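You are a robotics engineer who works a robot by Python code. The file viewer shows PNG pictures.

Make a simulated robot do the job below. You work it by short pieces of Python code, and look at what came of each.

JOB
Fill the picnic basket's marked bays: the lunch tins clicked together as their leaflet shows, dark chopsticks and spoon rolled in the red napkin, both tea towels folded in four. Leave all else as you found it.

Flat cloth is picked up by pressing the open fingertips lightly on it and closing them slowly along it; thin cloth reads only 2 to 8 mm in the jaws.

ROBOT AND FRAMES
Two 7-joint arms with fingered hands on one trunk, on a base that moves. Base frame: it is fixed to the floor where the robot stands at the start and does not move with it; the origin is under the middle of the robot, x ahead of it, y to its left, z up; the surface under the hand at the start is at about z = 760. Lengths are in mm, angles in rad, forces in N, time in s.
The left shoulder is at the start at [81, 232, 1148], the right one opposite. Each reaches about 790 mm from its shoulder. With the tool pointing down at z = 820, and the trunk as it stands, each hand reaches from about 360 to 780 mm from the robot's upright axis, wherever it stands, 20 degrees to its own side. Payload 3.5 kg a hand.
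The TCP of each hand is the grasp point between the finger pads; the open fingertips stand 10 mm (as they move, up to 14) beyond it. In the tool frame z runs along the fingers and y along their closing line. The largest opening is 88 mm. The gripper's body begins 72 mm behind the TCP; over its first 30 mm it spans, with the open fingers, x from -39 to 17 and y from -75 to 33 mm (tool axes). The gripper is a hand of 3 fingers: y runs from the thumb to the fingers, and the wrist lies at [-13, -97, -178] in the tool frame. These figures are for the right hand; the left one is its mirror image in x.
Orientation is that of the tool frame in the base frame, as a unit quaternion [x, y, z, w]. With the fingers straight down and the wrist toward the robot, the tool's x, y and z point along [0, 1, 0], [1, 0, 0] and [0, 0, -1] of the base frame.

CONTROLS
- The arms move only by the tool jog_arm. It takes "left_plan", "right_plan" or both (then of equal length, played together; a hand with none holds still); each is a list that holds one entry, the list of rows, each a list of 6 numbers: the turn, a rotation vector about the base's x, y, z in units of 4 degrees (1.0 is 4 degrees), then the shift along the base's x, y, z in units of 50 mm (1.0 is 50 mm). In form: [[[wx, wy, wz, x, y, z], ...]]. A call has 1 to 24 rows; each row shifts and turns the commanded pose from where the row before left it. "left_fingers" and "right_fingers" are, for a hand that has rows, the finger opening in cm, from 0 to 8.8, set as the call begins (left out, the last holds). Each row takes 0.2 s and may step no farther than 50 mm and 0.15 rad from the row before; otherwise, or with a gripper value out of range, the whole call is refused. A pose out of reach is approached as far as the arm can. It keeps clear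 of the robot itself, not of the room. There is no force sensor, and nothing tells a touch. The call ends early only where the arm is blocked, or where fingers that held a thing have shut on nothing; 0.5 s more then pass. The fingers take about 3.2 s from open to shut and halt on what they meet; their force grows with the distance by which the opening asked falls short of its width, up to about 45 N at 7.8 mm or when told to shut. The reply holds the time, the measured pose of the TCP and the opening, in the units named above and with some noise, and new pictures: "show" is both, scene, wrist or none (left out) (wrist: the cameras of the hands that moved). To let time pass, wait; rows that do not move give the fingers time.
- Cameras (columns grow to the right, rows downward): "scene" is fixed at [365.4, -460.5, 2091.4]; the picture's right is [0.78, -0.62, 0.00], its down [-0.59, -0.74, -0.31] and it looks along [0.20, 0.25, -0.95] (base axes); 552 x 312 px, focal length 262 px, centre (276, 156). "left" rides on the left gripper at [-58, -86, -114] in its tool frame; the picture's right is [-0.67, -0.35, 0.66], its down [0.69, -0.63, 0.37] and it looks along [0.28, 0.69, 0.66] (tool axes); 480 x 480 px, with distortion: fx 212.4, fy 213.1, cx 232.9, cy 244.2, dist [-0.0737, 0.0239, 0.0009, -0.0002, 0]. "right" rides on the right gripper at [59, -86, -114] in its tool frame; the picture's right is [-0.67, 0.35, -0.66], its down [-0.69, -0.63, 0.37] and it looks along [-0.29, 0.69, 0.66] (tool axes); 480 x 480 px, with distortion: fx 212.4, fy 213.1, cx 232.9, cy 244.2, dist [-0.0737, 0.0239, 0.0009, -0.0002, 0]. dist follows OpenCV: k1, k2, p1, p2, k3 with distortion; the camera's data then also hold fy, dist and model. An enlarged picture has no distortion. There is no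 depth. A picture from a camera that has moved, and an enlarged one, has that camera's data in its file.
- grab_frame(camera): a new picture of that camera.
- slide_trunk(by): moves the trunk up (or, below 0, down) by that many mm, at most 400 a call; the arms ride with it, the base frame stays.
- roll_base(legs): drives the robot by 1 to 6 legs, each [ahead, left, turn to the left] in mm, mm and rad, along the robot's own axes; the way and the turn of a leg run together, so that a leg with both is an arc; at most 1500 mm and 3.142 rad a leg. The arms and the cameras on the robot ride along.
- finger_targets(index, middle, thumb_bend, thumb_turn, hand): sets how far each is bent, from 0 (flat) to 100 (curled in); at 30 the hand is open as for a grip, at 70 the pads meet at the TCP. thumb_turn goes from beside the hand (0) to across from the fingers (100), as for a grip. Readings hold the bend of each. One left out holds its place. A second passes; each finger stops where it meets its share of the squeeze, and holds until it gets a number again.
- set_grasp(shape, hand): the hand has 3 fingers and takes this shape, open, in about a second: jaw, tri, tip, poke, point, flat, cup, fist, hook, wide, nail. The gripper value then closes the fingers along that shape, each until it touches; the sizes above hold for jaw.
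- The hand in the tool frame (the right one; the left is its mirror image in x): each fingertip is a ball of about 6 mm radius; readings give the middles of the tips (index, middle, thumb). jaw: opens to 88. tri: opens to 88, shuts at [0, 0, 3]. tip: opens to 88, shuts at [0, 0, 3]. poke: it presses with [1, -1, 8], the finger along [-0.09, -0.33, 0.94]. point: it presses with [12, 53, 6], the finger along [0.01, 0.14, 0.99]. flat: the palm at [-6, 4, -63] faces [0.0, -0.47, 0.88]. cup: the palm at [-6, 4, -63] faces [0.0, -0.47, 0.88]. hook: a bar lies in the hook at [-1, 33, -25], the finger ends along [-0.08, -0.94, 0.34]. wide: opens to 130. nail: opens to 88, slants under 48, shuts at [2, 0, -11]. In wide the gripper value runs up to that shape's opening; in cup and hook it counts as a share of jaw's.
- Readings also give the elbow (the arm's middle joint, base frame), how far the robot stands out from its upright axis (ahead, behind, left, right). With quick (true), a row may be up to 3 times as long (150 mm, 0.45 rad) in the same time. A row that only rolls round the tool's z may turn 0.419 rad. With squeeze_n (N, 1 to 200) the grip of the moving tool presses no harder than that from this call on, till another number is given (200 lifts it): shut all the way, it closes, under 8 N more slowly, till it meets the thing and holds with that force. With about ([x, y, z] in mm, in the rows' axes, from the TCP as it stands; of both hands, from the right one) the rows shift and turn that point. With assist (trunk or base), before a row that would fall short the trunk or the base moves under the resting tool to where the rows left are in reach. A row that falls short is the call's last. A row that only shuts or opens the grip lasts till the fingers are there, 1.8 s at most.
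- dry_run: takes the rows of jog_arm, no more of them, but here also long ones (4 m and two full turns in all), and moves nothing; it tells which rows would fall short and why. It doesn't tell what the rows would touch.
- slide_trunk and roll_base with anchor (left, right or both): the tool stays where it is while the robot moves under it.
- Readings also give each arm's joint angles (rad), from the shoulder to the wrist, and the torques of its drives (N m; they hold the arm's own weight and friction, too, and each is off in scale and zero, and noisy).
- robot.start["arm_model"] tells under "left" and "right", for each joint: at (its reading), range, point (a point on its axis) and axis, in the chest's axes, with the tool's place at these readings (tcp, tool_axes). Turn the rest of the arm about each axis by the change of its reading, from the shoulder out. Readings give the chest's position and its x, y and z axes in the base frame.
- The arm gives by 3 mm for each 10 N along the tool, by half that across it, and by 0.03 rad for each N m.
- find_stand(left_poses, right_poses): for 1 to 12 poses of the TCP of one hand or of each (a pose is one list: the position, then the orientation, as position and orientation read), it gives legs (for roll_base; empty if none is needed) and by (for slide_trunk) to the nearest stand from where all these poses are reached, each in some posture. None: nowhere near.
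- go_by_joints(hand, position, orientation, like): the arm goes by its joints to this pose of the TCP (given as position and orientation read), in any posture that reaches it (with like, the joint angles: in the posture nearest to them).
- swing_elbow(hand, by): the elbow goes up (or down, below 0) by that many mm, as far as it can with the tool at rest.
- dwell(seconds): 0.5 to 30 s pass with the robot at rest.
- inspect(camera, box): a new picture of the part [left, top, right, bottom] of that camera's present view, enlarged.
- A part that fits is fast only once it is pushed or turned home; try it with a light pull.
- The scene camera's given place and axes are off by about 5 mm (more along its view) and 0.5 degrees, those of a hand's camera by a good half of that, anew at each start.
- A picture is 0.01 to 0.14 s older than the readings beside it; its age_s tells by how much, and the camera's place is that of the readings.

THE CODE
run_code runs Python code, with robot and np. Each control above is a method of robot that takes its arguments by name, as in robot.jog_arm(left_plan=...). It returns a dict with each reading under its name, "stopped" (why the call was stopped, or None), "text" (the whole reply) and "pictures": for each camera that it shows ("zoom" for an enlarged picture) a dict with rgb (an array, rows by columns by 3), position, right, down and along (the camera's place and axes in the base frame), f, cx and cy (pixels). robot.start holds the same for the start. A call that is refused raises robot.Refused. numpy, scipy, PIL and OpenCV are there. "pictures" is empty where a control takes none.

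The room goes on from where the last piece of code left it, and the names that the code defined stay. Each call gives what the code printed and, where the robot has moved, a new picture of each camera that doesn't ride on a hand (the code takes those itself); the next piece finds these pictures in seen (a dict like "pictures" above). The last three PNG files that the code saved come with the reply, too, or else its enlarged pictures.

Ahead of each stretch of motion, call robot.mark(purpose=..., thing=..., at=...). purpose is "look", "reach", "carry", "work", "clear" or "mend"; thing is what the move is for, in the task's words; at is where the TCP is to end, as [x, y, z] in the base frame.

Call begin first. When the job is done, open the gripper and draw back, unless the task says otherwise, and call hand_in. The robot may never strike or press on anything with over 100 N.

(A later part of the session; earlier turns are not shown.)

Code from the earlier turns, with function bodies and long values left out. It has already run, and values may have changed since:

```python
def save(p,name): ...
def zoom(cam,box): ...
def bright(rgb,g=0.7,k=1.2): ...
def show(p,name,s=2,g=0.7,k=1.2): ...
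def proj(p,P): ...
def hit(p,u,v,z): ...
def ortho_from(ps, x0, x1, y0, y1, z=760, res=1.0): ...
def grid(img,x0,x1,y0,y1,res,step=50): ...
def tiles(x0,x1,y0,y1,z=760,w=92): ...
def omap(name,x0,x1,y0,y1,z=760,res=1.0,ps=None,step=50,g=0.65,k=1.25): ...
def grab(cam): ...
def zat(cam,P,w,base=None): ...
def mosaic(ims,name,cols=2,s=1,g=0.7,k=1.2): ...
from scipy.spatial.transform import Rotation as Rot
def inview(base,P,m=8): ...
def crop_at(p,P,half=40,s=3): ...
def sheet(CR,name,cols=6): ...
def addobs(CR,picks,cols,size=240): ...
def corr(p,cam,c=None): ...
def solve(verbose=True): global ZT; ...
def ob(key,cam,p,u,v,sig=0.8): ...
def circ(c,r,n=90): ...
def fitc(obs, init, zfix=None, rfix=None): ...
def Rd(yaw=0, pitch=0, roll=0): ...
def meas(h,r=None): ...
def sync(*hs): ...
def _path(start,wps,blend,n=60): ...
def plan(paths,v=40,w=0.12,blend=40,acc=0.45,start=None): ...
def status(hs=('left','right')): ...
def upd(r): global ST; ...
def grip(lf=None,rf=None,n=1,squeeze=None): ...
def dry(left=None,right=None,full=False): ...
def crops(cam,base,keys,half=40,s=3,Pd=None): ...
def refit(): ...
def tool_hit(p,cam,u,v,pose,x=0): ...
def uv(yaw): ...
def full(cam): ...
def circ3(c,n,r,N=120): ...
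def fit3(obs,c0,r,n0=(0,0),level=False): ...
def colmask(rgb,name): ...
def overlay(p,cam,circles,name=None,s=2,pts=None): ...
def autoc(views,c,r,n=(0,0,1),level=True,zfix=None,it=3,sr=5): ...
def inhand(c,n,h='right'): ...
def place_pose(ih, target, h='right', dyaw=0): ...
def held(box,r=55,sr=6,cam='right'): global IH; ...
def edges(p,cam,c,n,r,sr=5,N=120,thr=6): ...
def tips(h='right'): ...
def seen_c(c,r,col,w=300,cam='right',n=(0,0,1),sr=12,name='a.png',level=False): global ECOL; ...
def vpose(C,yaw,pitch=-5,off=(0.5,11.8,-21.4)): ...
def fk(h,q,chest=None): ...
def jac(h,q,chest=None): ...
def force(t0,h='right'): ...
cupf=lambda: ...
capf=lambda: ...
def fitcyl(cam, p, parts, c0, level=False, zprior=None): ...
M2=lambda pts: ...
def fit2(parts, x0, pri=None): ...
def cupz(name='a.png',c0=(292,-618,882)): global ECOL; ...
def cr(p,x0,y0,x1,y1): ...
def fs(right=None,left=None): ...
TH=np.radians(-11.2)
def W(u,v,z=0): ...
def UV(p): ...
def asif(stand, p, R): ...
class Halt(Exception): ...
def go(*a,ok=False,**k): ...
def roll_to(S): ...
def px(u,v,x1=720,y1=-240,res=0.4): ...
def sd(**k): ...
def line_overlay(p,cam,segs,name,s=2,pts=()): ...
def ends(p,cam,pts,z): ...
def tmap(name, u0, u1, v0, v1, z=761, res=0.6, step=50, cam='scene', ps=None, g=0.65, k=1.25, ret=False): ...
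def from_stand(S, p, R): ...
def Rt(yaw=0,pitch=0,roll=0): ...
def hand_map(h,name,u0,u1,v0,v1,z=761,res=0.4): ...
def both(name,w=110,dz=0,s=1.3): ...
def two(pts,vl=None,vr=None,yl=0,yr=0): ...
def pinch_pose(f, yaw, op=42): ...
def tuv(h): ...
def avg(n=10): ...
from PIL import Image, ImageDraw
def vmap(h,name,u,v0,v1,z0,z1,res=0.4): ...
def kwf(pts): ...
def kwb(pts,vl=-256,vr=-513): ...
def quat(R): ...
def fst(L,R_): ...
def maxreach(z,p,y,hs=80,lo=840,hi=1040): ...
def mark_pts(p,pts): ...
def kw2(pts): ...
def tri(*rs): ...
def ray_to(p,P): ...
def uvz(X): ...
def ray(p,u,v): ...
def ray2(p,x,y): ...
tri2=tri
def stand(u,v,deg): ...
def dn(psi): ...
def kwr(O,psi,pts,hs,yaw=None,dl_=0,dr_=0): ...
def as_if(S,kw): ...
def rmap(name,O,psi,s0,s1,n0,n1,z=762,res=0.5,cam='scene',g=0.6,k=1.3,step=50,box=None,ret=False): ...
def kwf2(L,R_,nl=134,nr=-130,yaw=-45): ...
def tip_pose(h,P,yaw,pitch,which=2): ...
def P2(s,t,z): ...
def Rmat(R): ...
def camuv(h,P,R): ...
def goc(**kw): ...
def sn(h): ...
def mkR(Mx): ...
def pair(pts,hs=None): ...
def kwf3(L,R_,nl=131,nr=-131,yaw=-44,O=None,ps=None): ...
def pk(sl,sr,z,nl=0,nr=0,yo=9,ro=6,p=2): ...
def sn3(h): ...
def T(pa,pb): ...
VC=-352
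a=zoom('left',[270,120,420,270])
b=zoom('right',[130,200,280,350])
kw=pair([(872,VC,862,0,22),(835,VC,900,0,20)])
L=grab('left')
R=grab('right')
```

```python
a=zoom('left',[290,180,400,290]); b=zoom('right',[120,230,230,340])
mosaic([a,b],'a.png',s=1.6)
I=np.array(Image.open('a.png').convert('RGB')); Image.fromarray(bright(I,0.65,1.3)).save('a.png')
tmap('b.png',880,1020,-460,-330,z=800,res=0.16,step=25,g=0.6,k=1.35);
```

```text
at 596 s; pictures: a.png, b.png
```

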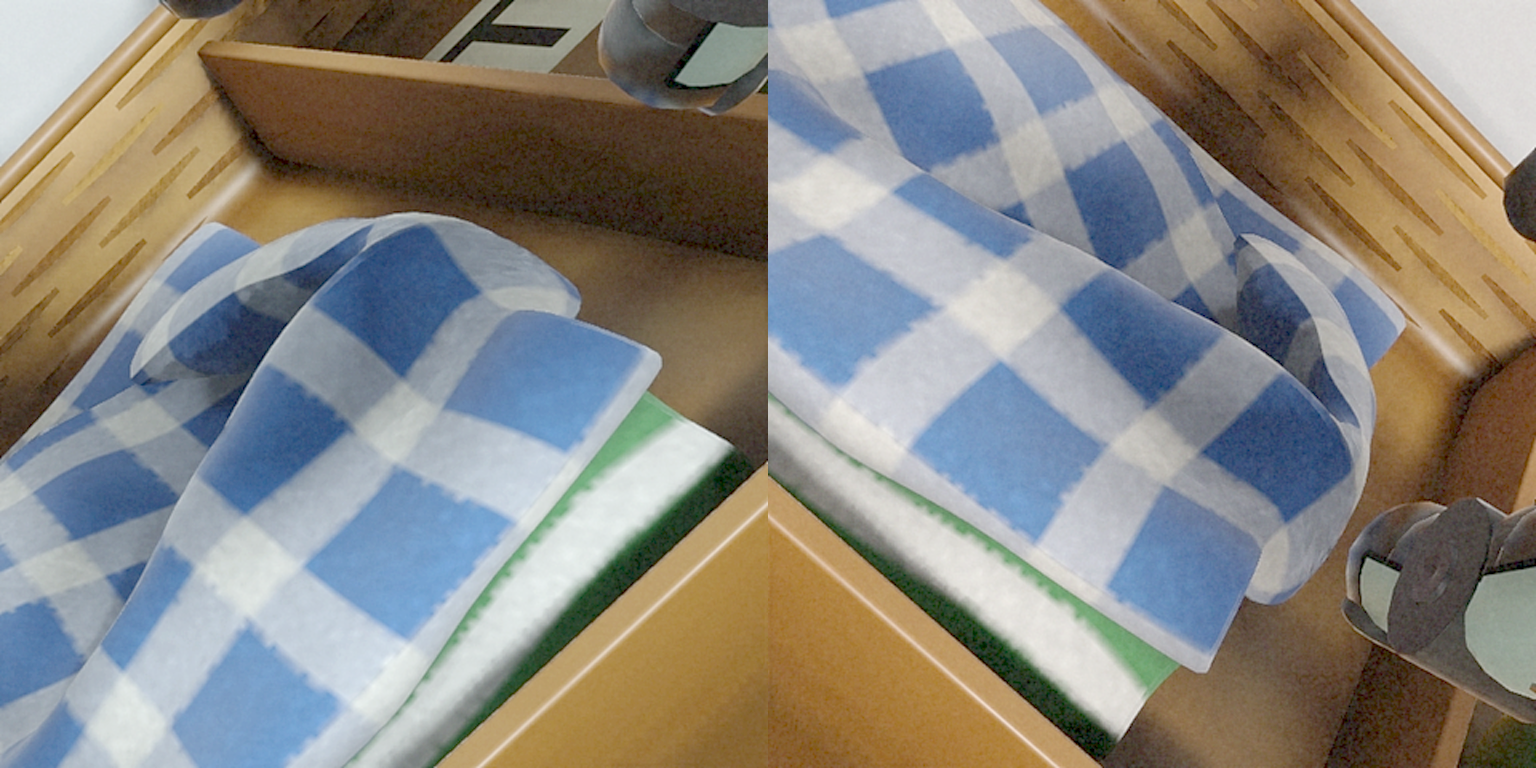

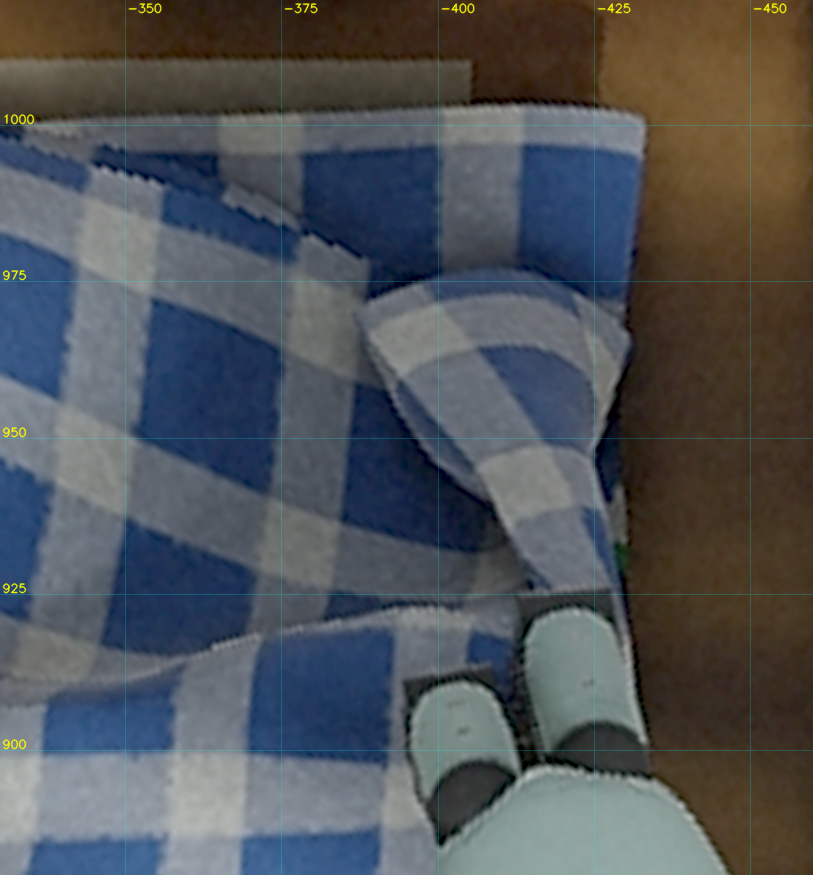

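```python
A=corr(a,'left'); B=corr(b,'right')
S_=corr(grab('scene'),'scene'); so=np.array(S_['position'],float)
def sray(u,v,z=800):
    d=W(u,v,z)-so; return so,d/np.linalg.norm(d)
def T(pa=None,pb=None,ps=None):
    rs=[]
    if pa: rs.append(ray2(A,pa[0]/1.6,pa[1]/1.6))
    if pb: rs.append(ray2(B,(pb[0]-768)/1.6,pb[1]/1.6))
    if ps: rs.append(sray(*ps))
    X,e=tri2(*rs); return uvz(X),e
print('tip',T((135,372),(1243,238),(970,-388)))
print('tip L+S',T((135,372),None,(970,-388)),'tip R+S',T(None,(1243,238),(970,-388)))
print('ear light square',T((255,285),(1305,300),(943,-414)))
print('near corner',T((660,360),(1210,670)))
print('sq1',T((395,415),(1155,445)))
print('sq2',T((245,575),(1005,300)))
print('far corner bottom half',T((215,222),(1404,322),(1001,-433)))
print('top sq (930,-378)',T((60,570),(1245,290),(930,-378)), T((60,570),None,(930,-378)))
print('top sq (947,-345)',T(None,(1040,150),(947,-345)))
print('hump top',T((400,215),(1345,430)))
print('lobe',T((578,300),(1275,600)))
```

```text
tip (array([ 971.9, -388. ,  794.8]), [0.9, 0.9, 0.2])
tip L+S (array([ 971.9, -388.5,  794.9]), [0.5, 0.5]) tip R+S (array([ 972.4, -387.6,  794.3]), [0.4, 0.4])
ear light square (array([ 938.1, -408.3,  814.4]), [2.1, 6.9, 5.4])
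near corner (array([ 869.5, -425.9,  800.9]), [0.9, 0.9])
sq1 (array([ 879.7, -394.6,  818.1]), [0.2, 0.2])
sq2 (array([ 885.1, -362.2,  812.5]), [1.4, 1.4])
far corner bottom half (array([1006.9, -433.5,  785.9]), [1.0, 1.0, 0.2])
top sq (930,-378) (array([ 922.8, -370.8,  814.9]), [27.7, 20.4, 7.4]) (array([ 931.3, -361.2,  800.2]), [16.9, 16.9])
top sq (947,-345) (array([ 950.7, -344.6,  790.3]), [0.2, 0.2])
hump top (array([ 875.2, -410.7,  847.8]), [0.5, 0.5])
lobe (array([ 880.6, -426.9,  809.7]), [0.9, 0.9])
at 596 s; pictures: none, as the robot has not moved
```

```python
def lp(u,v,z,yaw,p,ro=0): return (W(u,v,z),Rt(yaw,p,ro))
back_r=[lp(760,-440,950,0,15),lp(600,-520,960,0,10)]
for yaw,p in ((-48,25),(-48,32),(-40,28),(-35,30)):
    P=[lp(880,-340,890,yaw/2,p),lp(940,-392,860,yaw,p),lp(955,-406,813,yaw,p),lp(990,-408,815,yaw,p),lp(1000,-445,815,yaw,p)]
    print(yaw,p,'L',sd(left=P,right=[back_r[0]]+[back_r[1]]*4))
for yaw,p in ((-40,28),(-30,28)):
    P=[lp(880,-400,890,yaw/2,p),lp(940,-392,860,yaw,p),lp(955,-406,813,yaw,p),lp(990,-408,815,yaw,p),lp(1000,-445,815,yaw,p)]
    print(yaw,p,'R',sd(right=P,left=[lp(760,-230,950,0,15)]+[lp(600,-130,960,0,10)]*4))
```

```text
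-48 25 L left hand would fall short: row 4, 5 (row 4: the arm is stretched; short by 31.0 mm and 0.0 rad; no clear posture reaches the last pose from here; it does with the base 100.0 mm ahead and 0.0 to the left)
-48 32 L left hand would fall short: row 4, 5 (row 4: the arm is stretched; short by 18.0 mm and 0.0 rad; no clear posture reaches the last pose from here; it does with the base 100.0 mm ahead and 0.0 to the left)
-40 28 L left hand would fall short: row 4, 5 (row 4: the arm is stretched; short by 12.0 mm and 0.0 rad; no clear posture reaches the last pose from here; it does with the base 100.0 mm ahead and 0.0 to the left)
-35 30 L left hand would fall short: row 5 (row 5: the arm is stretched; short by 38.0 mm and 0.0 rad; no clear posture reaches the last pose from here; it does with the base 100.0 mm ahead and 0.0 to the left)
-40 28 R right hand would fall short: row 2, 3, 4, 5 (row 2: the arm is stretched; short by 3.0 mm and 0.017 rad; no clear posture reaches the last pose from here; it does with the base 100.0 mm ahead and 0.0 to the left)
-30 28 R right hand would fall short: row 4, 5 (row 4: the arm is stretched; short by 12.0 mm and 0.0 rad; no clear posture reaches the last pose from here; it does with the base 100.0 mm ahead and 0.0 to the left; it does with the tool turned by [0.349, -0.297, 0.244] rad about the base axes)
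at 596 s; pictures: scene
```

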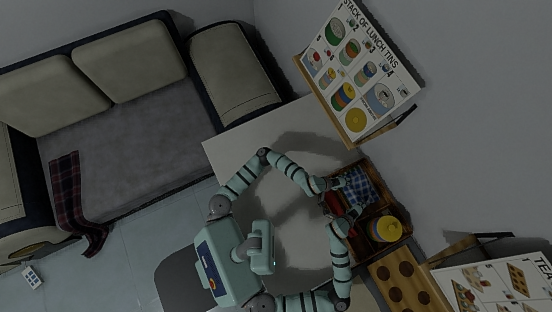

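```python
for ro in (15,-15):
    M=Rmat(Rt(-45,25,ro)); print(ro,'z axis uv',np.round(Rot.from_euler('z',-TH).apply(M[:,2]),2),'y',np.round(Rot.from_euler('z',-TH).apply(M[:,1]),2))
def tryL(P): return sd(left=P,right=[back_r[0]]+[back_r[1]]*(len(P)-1))[:150]
for (y0,p0,r0),(y1,p1,r1),(y2,p2,r2) in [((-45,27,12),(-35,33,10),(-35,38,12)),((-45,27,-12),(-35,33,-10),(-35,38,-12)),((-45,27,0),(-30,35,0),(-30,42,0))]:
    P=[lp(880,-340,890,-22,25),lp(940,-392,860,y0,p0,r0),lp(955,-406,813,y0,p0,r0),lp(990,-408,815,y1,p1,r1),lp(1000,-440,818,y2,p2,r2)]
    print(r0,tryL(P))
```

```text
15 z axis uv [ 0.47 -0.11 -0.88] y [ 0.64 -0.64  0.42]
-15 z axis uv [ 0.11 -0.47 -0.88] y [ 0.64 -0.64  0.42]
12 every row is in reach
-12 left hand would fall short: row 3, 4, 5 (row 3: the arm is stretched; short by 22.0 mm and 0.0 rad; no clear posture reaches the last pose from here; 
0 every row is in reach
at 596 s; pictures: scene
```

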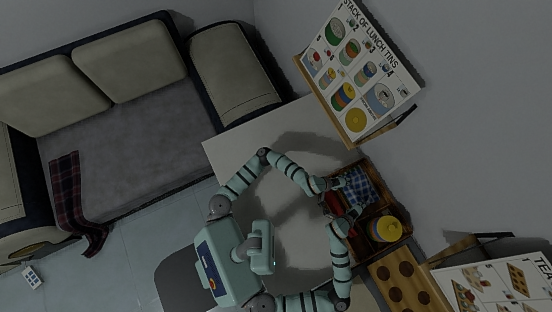

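```python
P=[lp(880,-335,895,-22,25,4),lp(946,-398,850,-45,27,12)]
kw=dict(left=P,right=back_r)
print(sd(**kw))
robot.mark(purpose='mend',thing='blue tea towel (turned-over corner)',at=[float(x) for x in P[-1][0]])
goc(**kw,lf=42,rf=80,v=[26,26])
print(tuv('left'))
L=grab('left'); a=zat('left',W(955,-406,810),170)
mosaic([L,a],'a.png',s=1.6)
I=np.array(Image.open('a.png').convert('RGB')); Image.fromarray(bright(I,0.7,1.25)).save('a.png')
tmap('b.png',820,1050,-520,-200,z=800,res=0.3,step=25,g=0.6,k=1.35);
```

```text
every row is in reach
rows 12
left t 599.5 pos [ 850.2 -573.   850.1] err [-0.5  1.2  0.1] rot [-0.1  0.1  0.3] w 41.2 q [ 2.02  0.53 -0.88  0.95  1.26 -0.9   0.31] elb [559.0, -231.0, 888.0]
right t 599.5 pos [ 487.  -626.4  960.4] err [-0.6  0.2  0.4] rot [ 0.  -0.2  0.3] w 79.9 q [ 2.44  1.46 -0.93  2.3   2.36 -2.21  2.16] elb [289.0, -875.0, 1023.0]
[(960.0, -417.7, 858.7), (969.7, -406.0, 861.3), (928.8, -380.7, 834.7)]
at 600 s; pictures: scene, a.png, b.png
```

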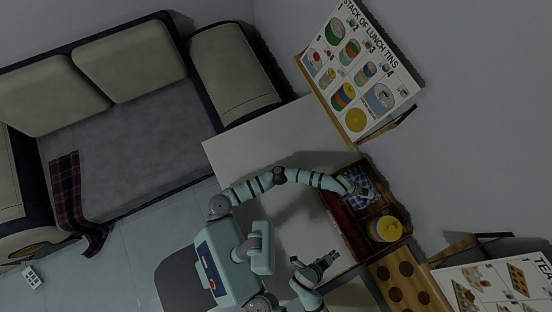

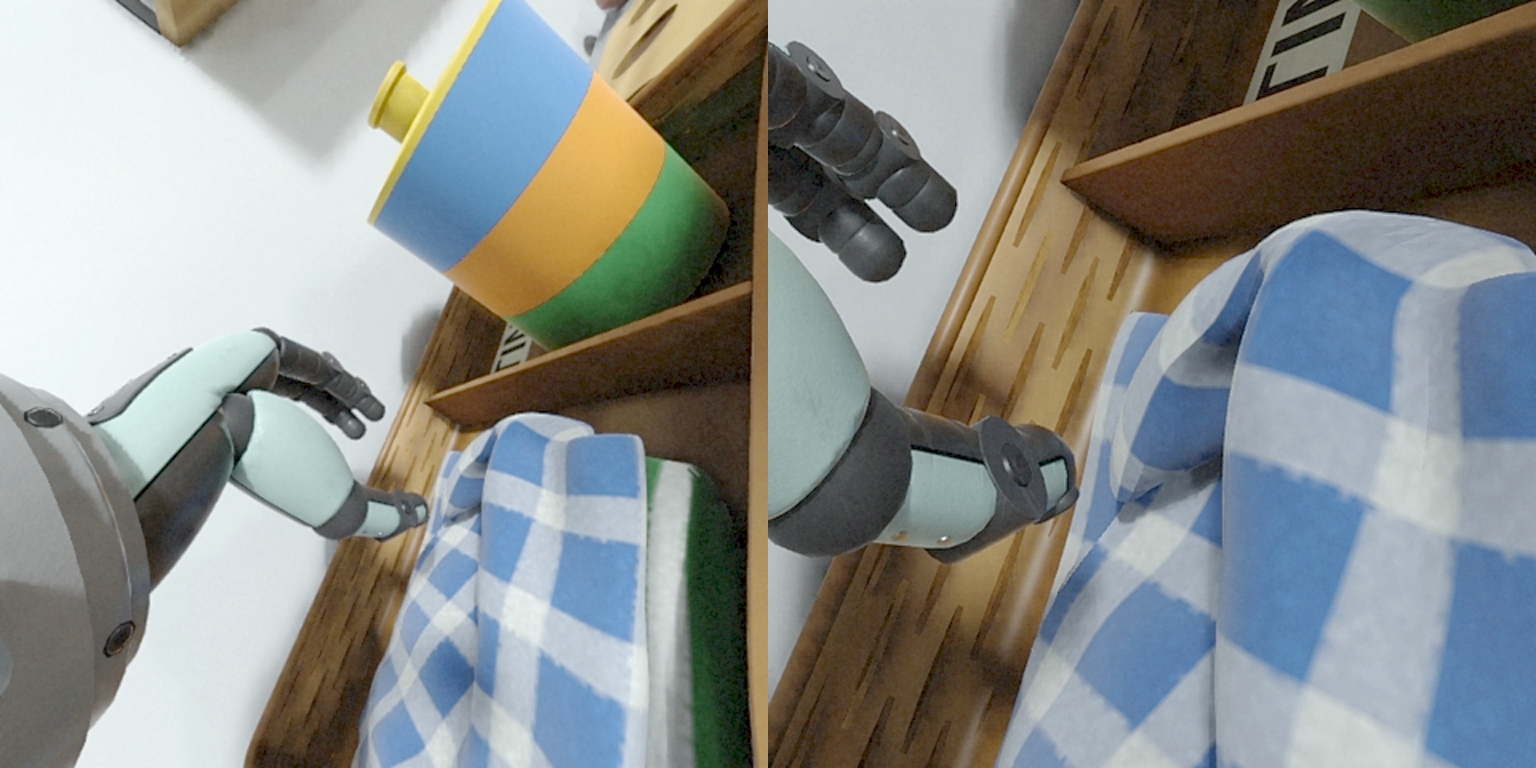

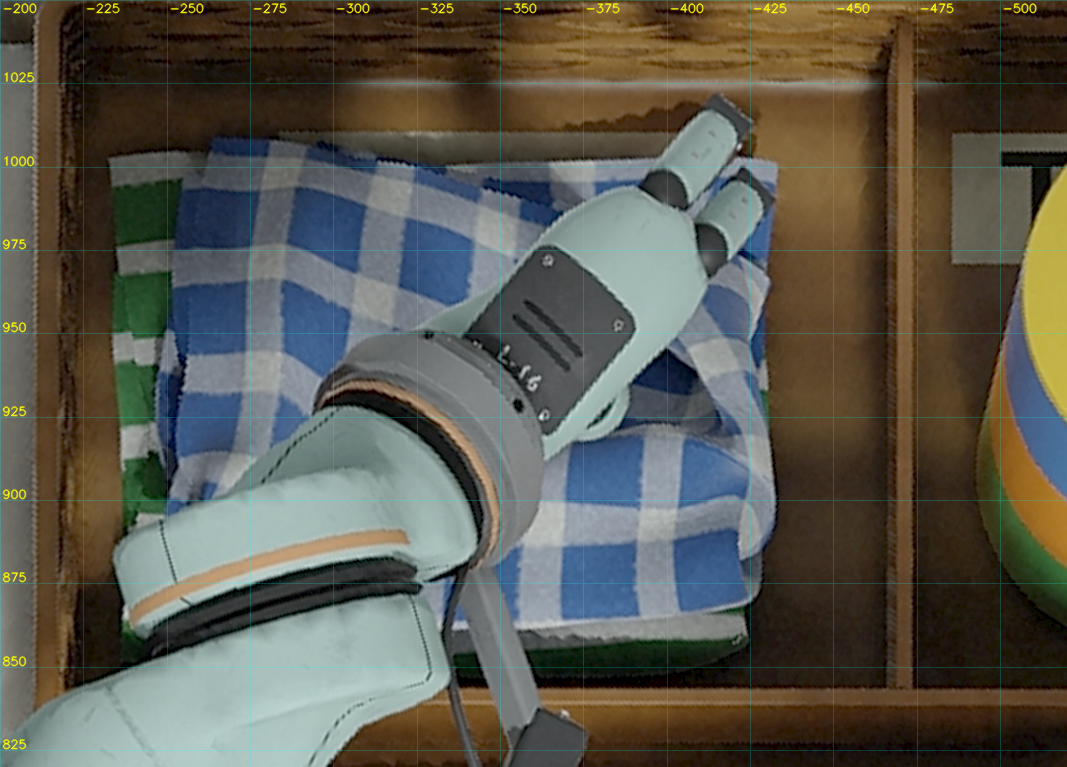

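```python
P=[lp(953,-401,828,-45,27,12),lp(958,-405,814,-45,27,12)]
robot.mark(purpose='mend',thing='blue tea towel (turned-over corner)',at=[float(x) for x in P[-1][0]])
goc(left=P,v=9,blend=10)
print(tuv('left'))
def lookL(P,w=170):
    L=grab('left'); a=zat('left',P,w)
    mosaic([L,a],'a.png',s=1.6)
    I=np.array(Image.open('a.png').convert('RGB')); Image.fromarray(bright(I,0.7,1.25)).save('a.png')
    tmap('b.png',820,1050,-520,-200,z=800,res=0.3,step=25,g=0.6,k=1.35)
lookL(W(950,-400,810),130)
```

```text
rows 5
left t 601.0 pos [ 860.7 -582.8  813.2] err [-0.4  0.6 -0.8] rot [-0.2  0.1  0.1] w 41.2 q [ 1.98  0.47 -0.88  0.85  1.23 -0.8   0.23] elb [556.0, -246.0, 872.0]
[(972.1, -425.3, 821.9), (981.8, -413.7, 824.4), (941.0, -388.3, 797.8)]
at 601 s; pictures: scene, a.png, b.png
```

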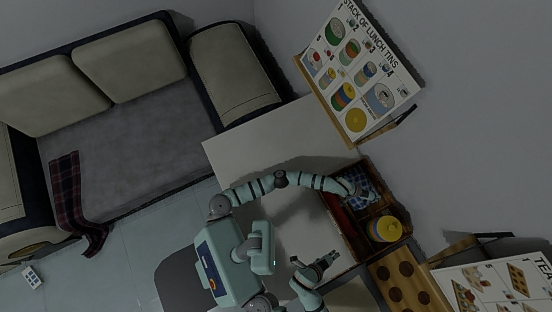

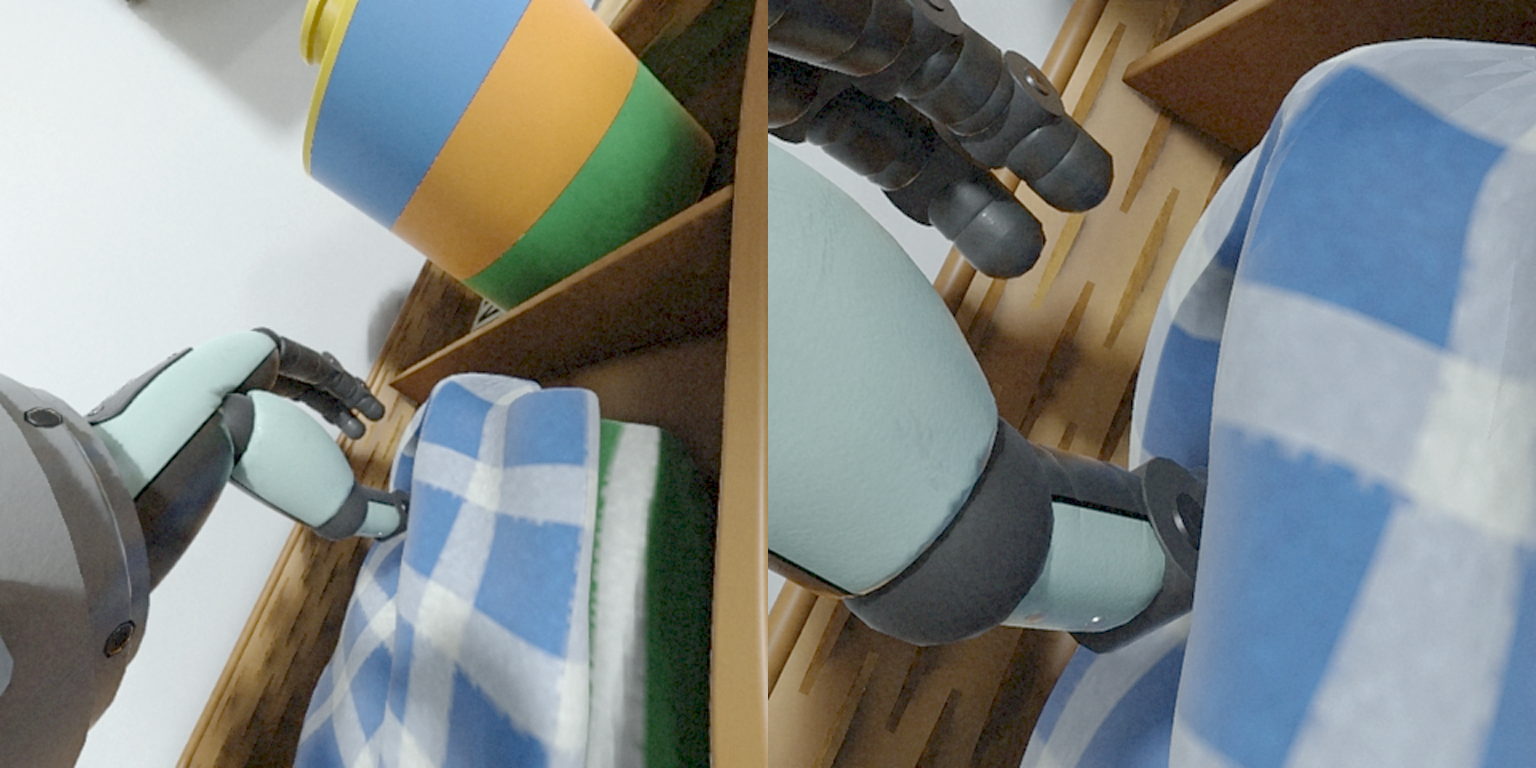

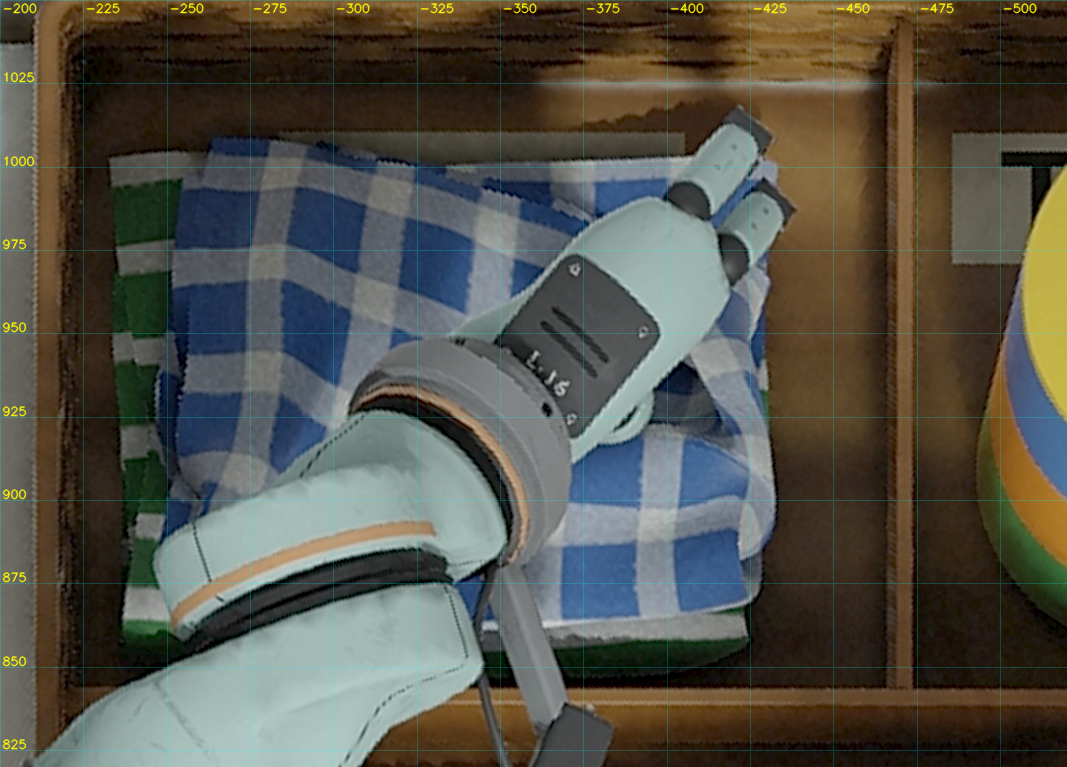

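```python
goc(left=[lp(958,-405,812,-45,27,12)],lf=0,squeeze=12,post=8)
print(tuv('left'))
lookL(W(955,-403,812),130)
```

```text
rows 9
left t 603.2 pos [ 860.8 -582.7  811.4] err [-0.3  0.7 -0.6] rot [-0.2  0.1  0.1] w 0.0 q [ 1.98  0.47 -0.89  0.85  1.22 -0.8   0.23] elb [556.0, -245.0, 871.0]
[(960.8, -409.0, 809.5), (962.7, -396.8, 811.1), (957.1, -400.1, 807.5)]
at 604 s; pictures: scene, a.png, b.png
```

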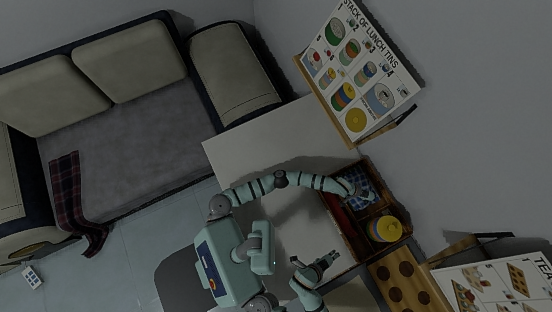

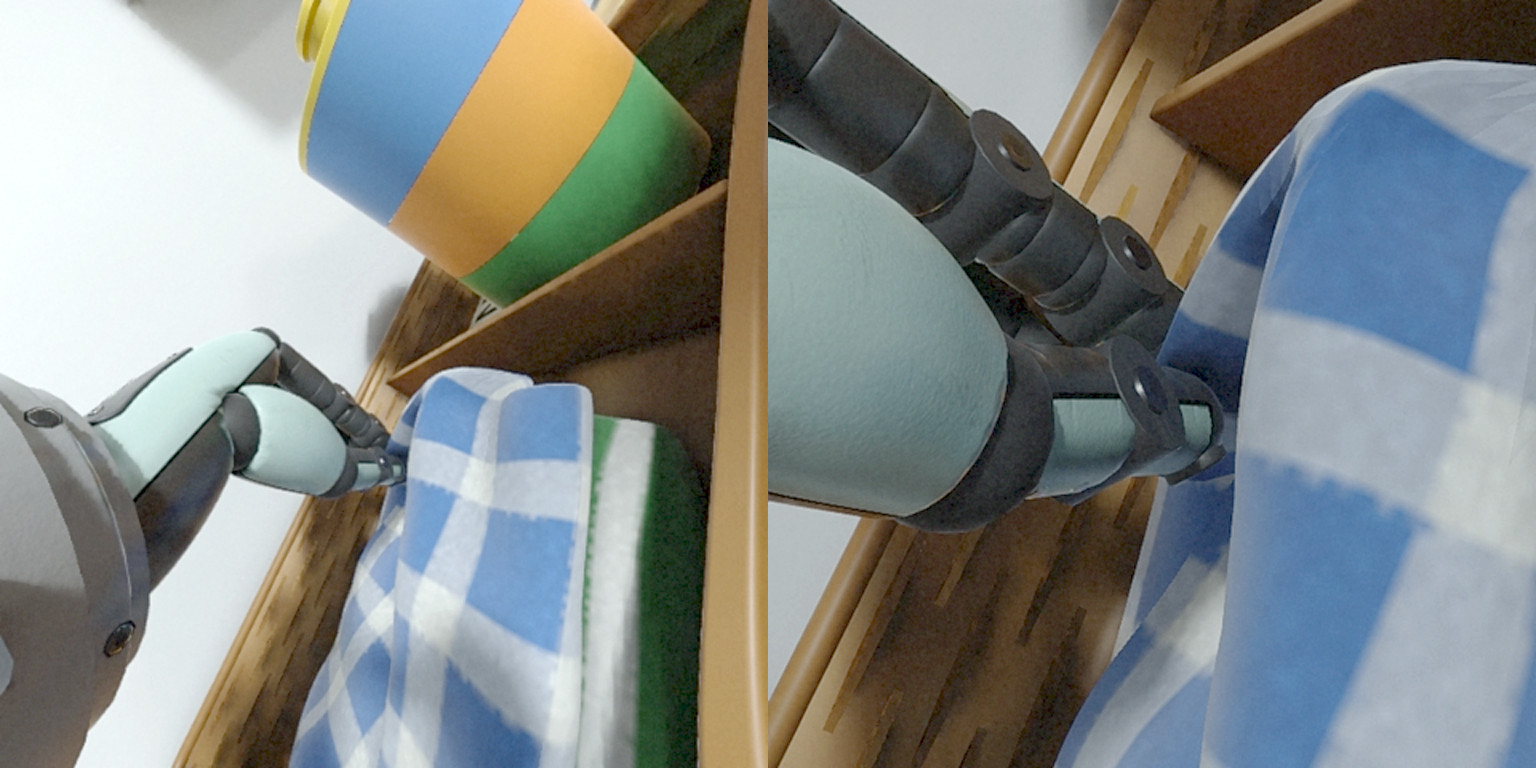

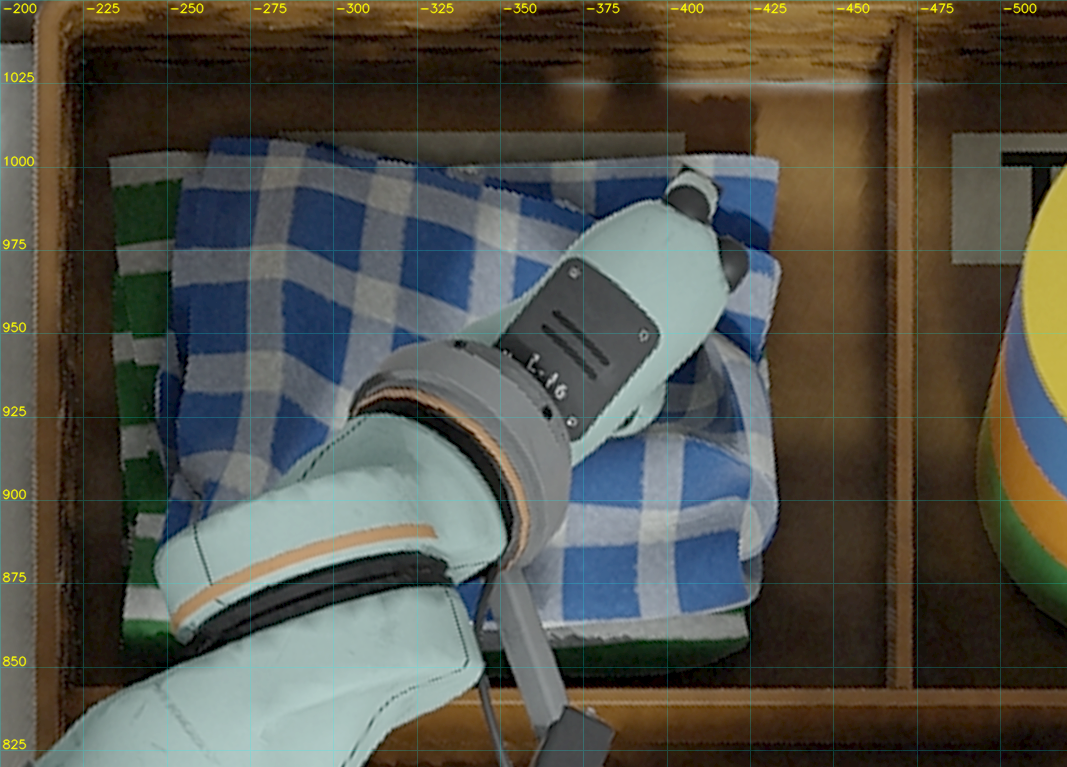

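```python
P=[lp(968,-407,821,-42,29,12),lp(988,-412,819,-35,33,10)]
print(sd(left=P))
robot.mark(purpose='mend',thing='blue tea towel (turned-over corner)',at=[float(x) for x in P[-1][0]])
goc(left=P,v=6,blend=10)
print(tuv('left'))
lookL(W(960,-410,812),150)
```

```text
every row is in reach
rows 7
left t 605.6 pos [ 888.9 -595.7  818.9] err [-0.3  0.4 -0.1] rot [ 0.1 -0.1  0. ] w 0.0 q [ 2.02  0.37 -0.91  0.68  0.97 -0.66  0.43] elb [547.0, -277.0, 877.0]
[(990.3, -418.8, 817.5), (991.6, -403.4, 818.2), (985.6, -408.1, 812.6)]
at 606 s; pictures: scene, a.png, b.png
```

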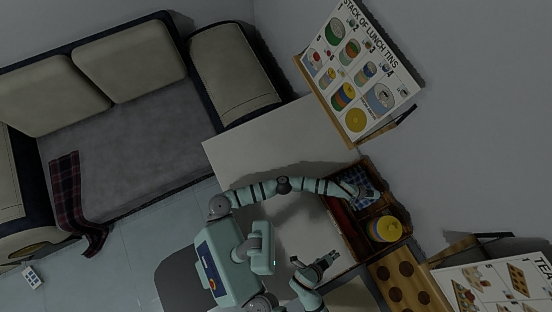

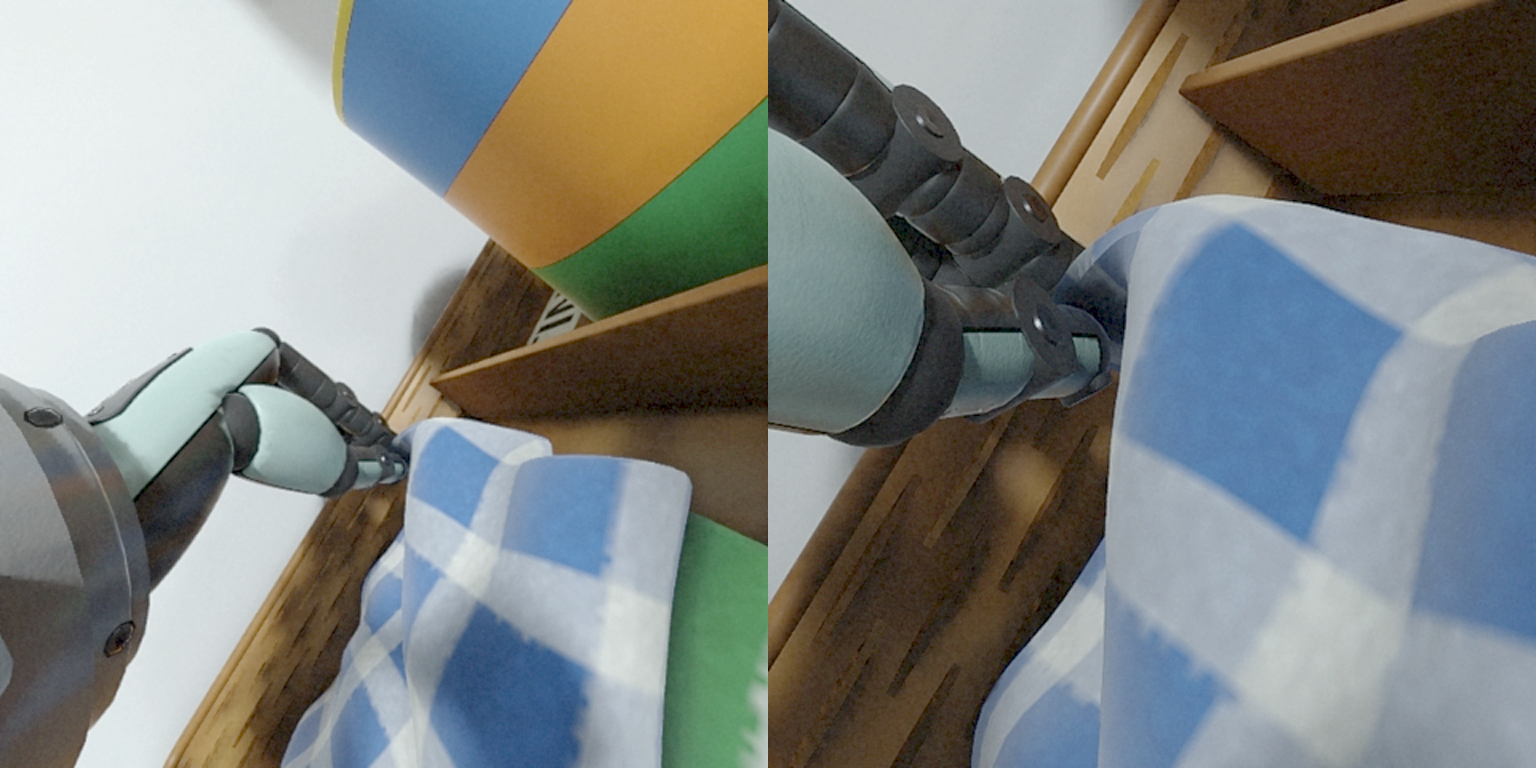

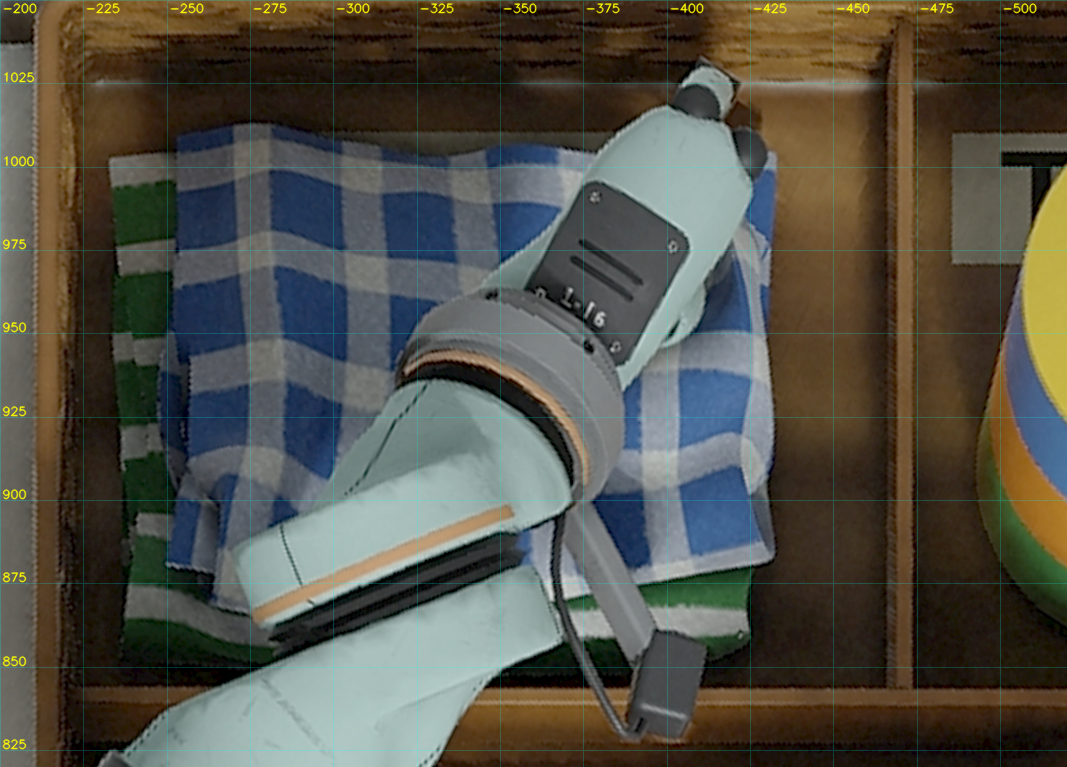

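```python
P=[lp(991,-431,809,-35,36,11)]
P2=[lp(997,-440,813,-35,38,12)]
print(sd(left=P+P2))
robot.mark(purpose='mend',thing='blue tea towel (turned-over corner)',at=[float(x) for x in P[-1][0]])
goc(left=P,v=7)
goc(left=P2,lf=30,v=2.5,pre=1,post=1)
print(tuv('left'))
lookL(W(970,-425,805),150)
```

```text
every row is in reach
rows 4
left t 606.8 pos [ 888.1 -614.7  808.5] err [-0.3  0.6 -0.5] rot [ 0.1  0.  -0.2] w 0.0 q [ 2.02  0.31 -0.92  0.61  0.84 -0.56  0.49] elb [540.0, -293.0, 870.0]
rows 7
left t 609.8 pos [ 891.7 -624.8  813.3] err [-0.8  0.5  0.3] rot [-0.1  0.  -0.1] w 28.6 q [ 2.05  0.26 -0.93  0.52  0.78 -0.48  0.5 ] elb [533.0, -309.0, 875.0]
[(1008.9, -453.9, 822.4), (1014.4, -442.4, 825.5), (983.7, -430.0, 797.1)]
at 610 s; pictures: scene, a.png, b.png
```

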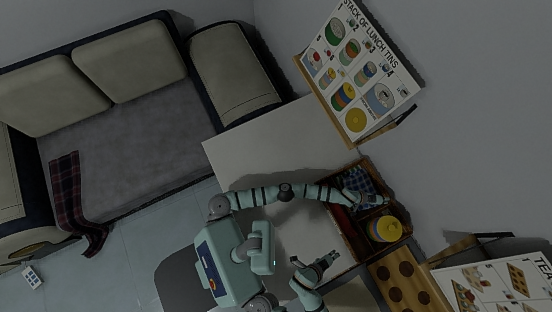

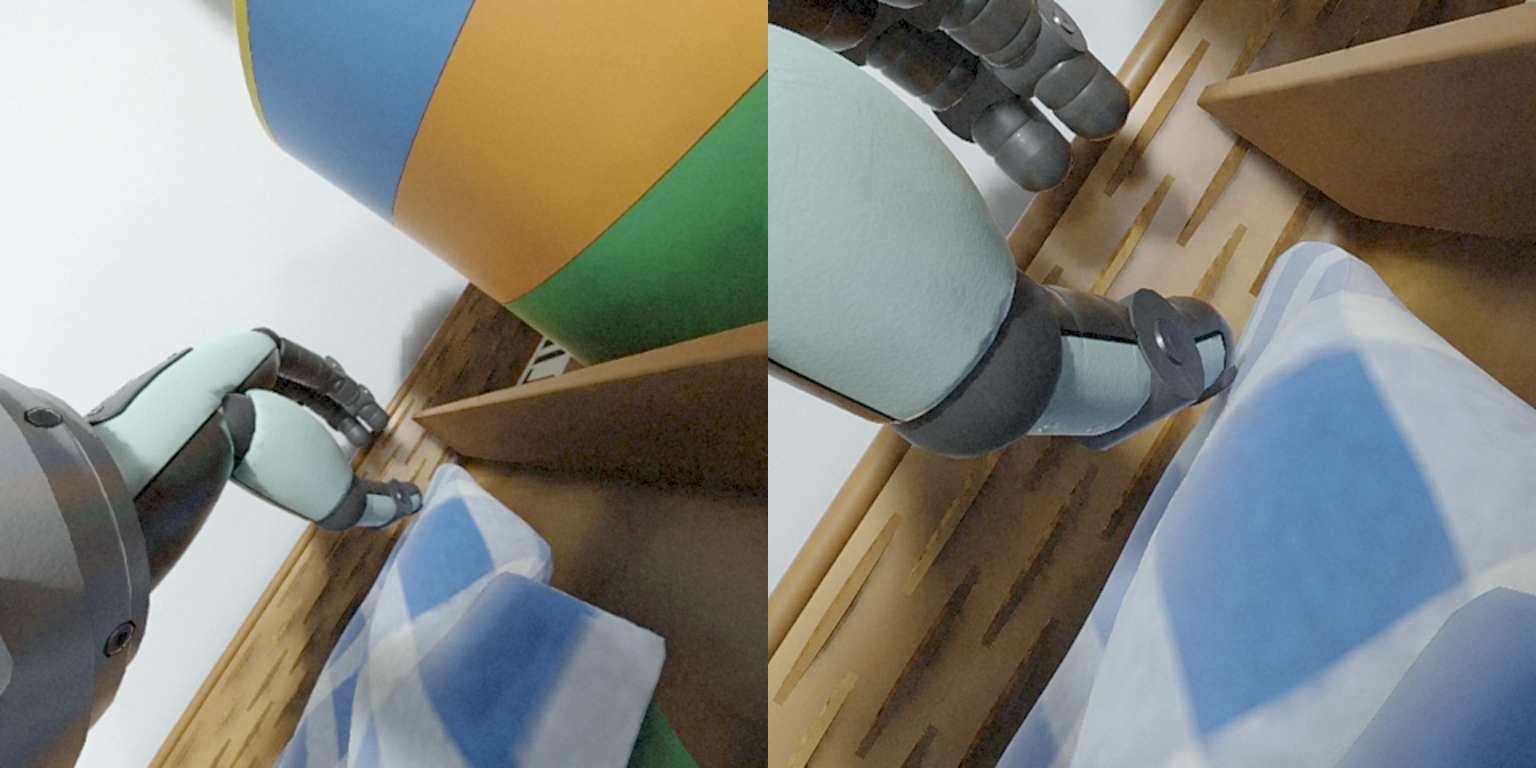

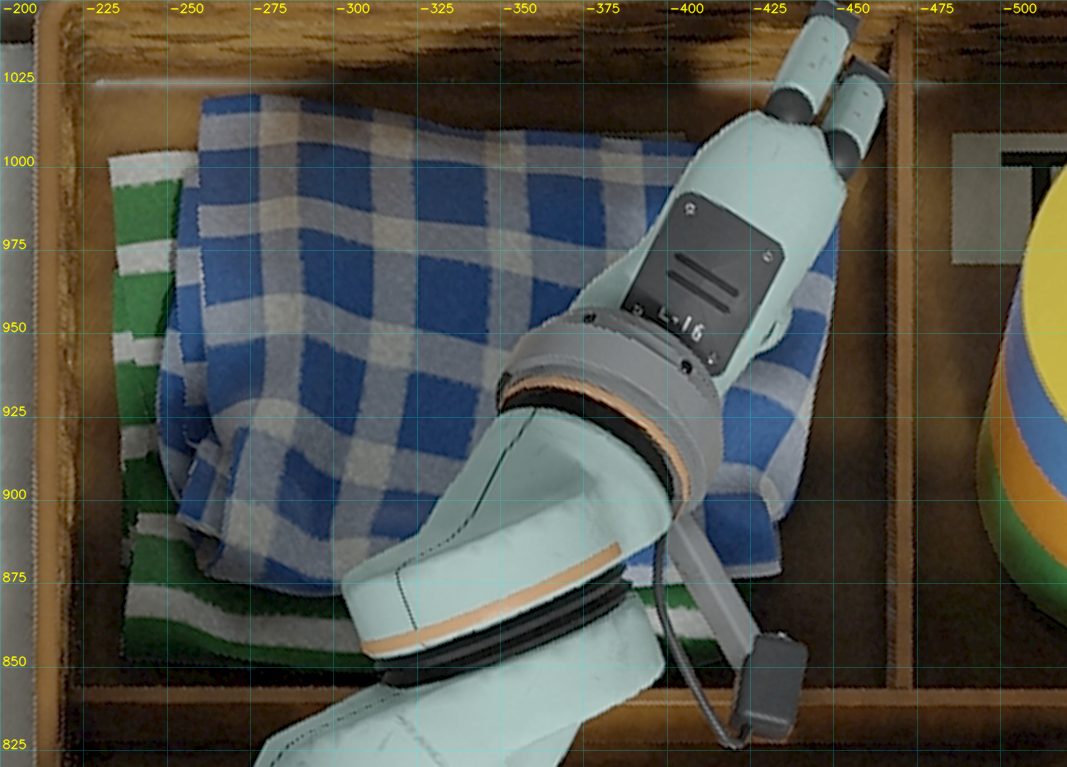

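```python
P=[lp(980,-425,850,-33,35,10),lp(900,-350,905,-22,24,4),lp(790,-270,925,-10,15,0)]
print(sd(left=P))
robot.mark(purpose='clear',thing='blue tea towel',at=[float(x) for x in P[-1][0]])
goc(left=P,v=[14,28,30],lf=80)
L=grab('left'); a=zat('left',W(935,-345,795),150)
mosaic([L,a],'a.png',s=1.6)
I=np.array(Image.open('a.png').convert('RGB')); Image.fromarray(bright(I,0.7,1.25)).save('a.png')
tmap('b.png',820,1050,-520,-200,z=800,res=0.3,step=25,g=0.6,k=1.35);
```

```text
every row is in reach
rows 14
left t 613.8 pos [ 721.6 -417.9  924.5] err [-0.9  0.4 -0.5] rot [ 0.  -0.3 -0.2] w 78.7 q [ 2.04  0.97 -0.79  1.77  1.6  -1.93  1.56] elb [553.0, -106.0, 933.0]
at 614 s; pictures: scene, a.png, b.png
```

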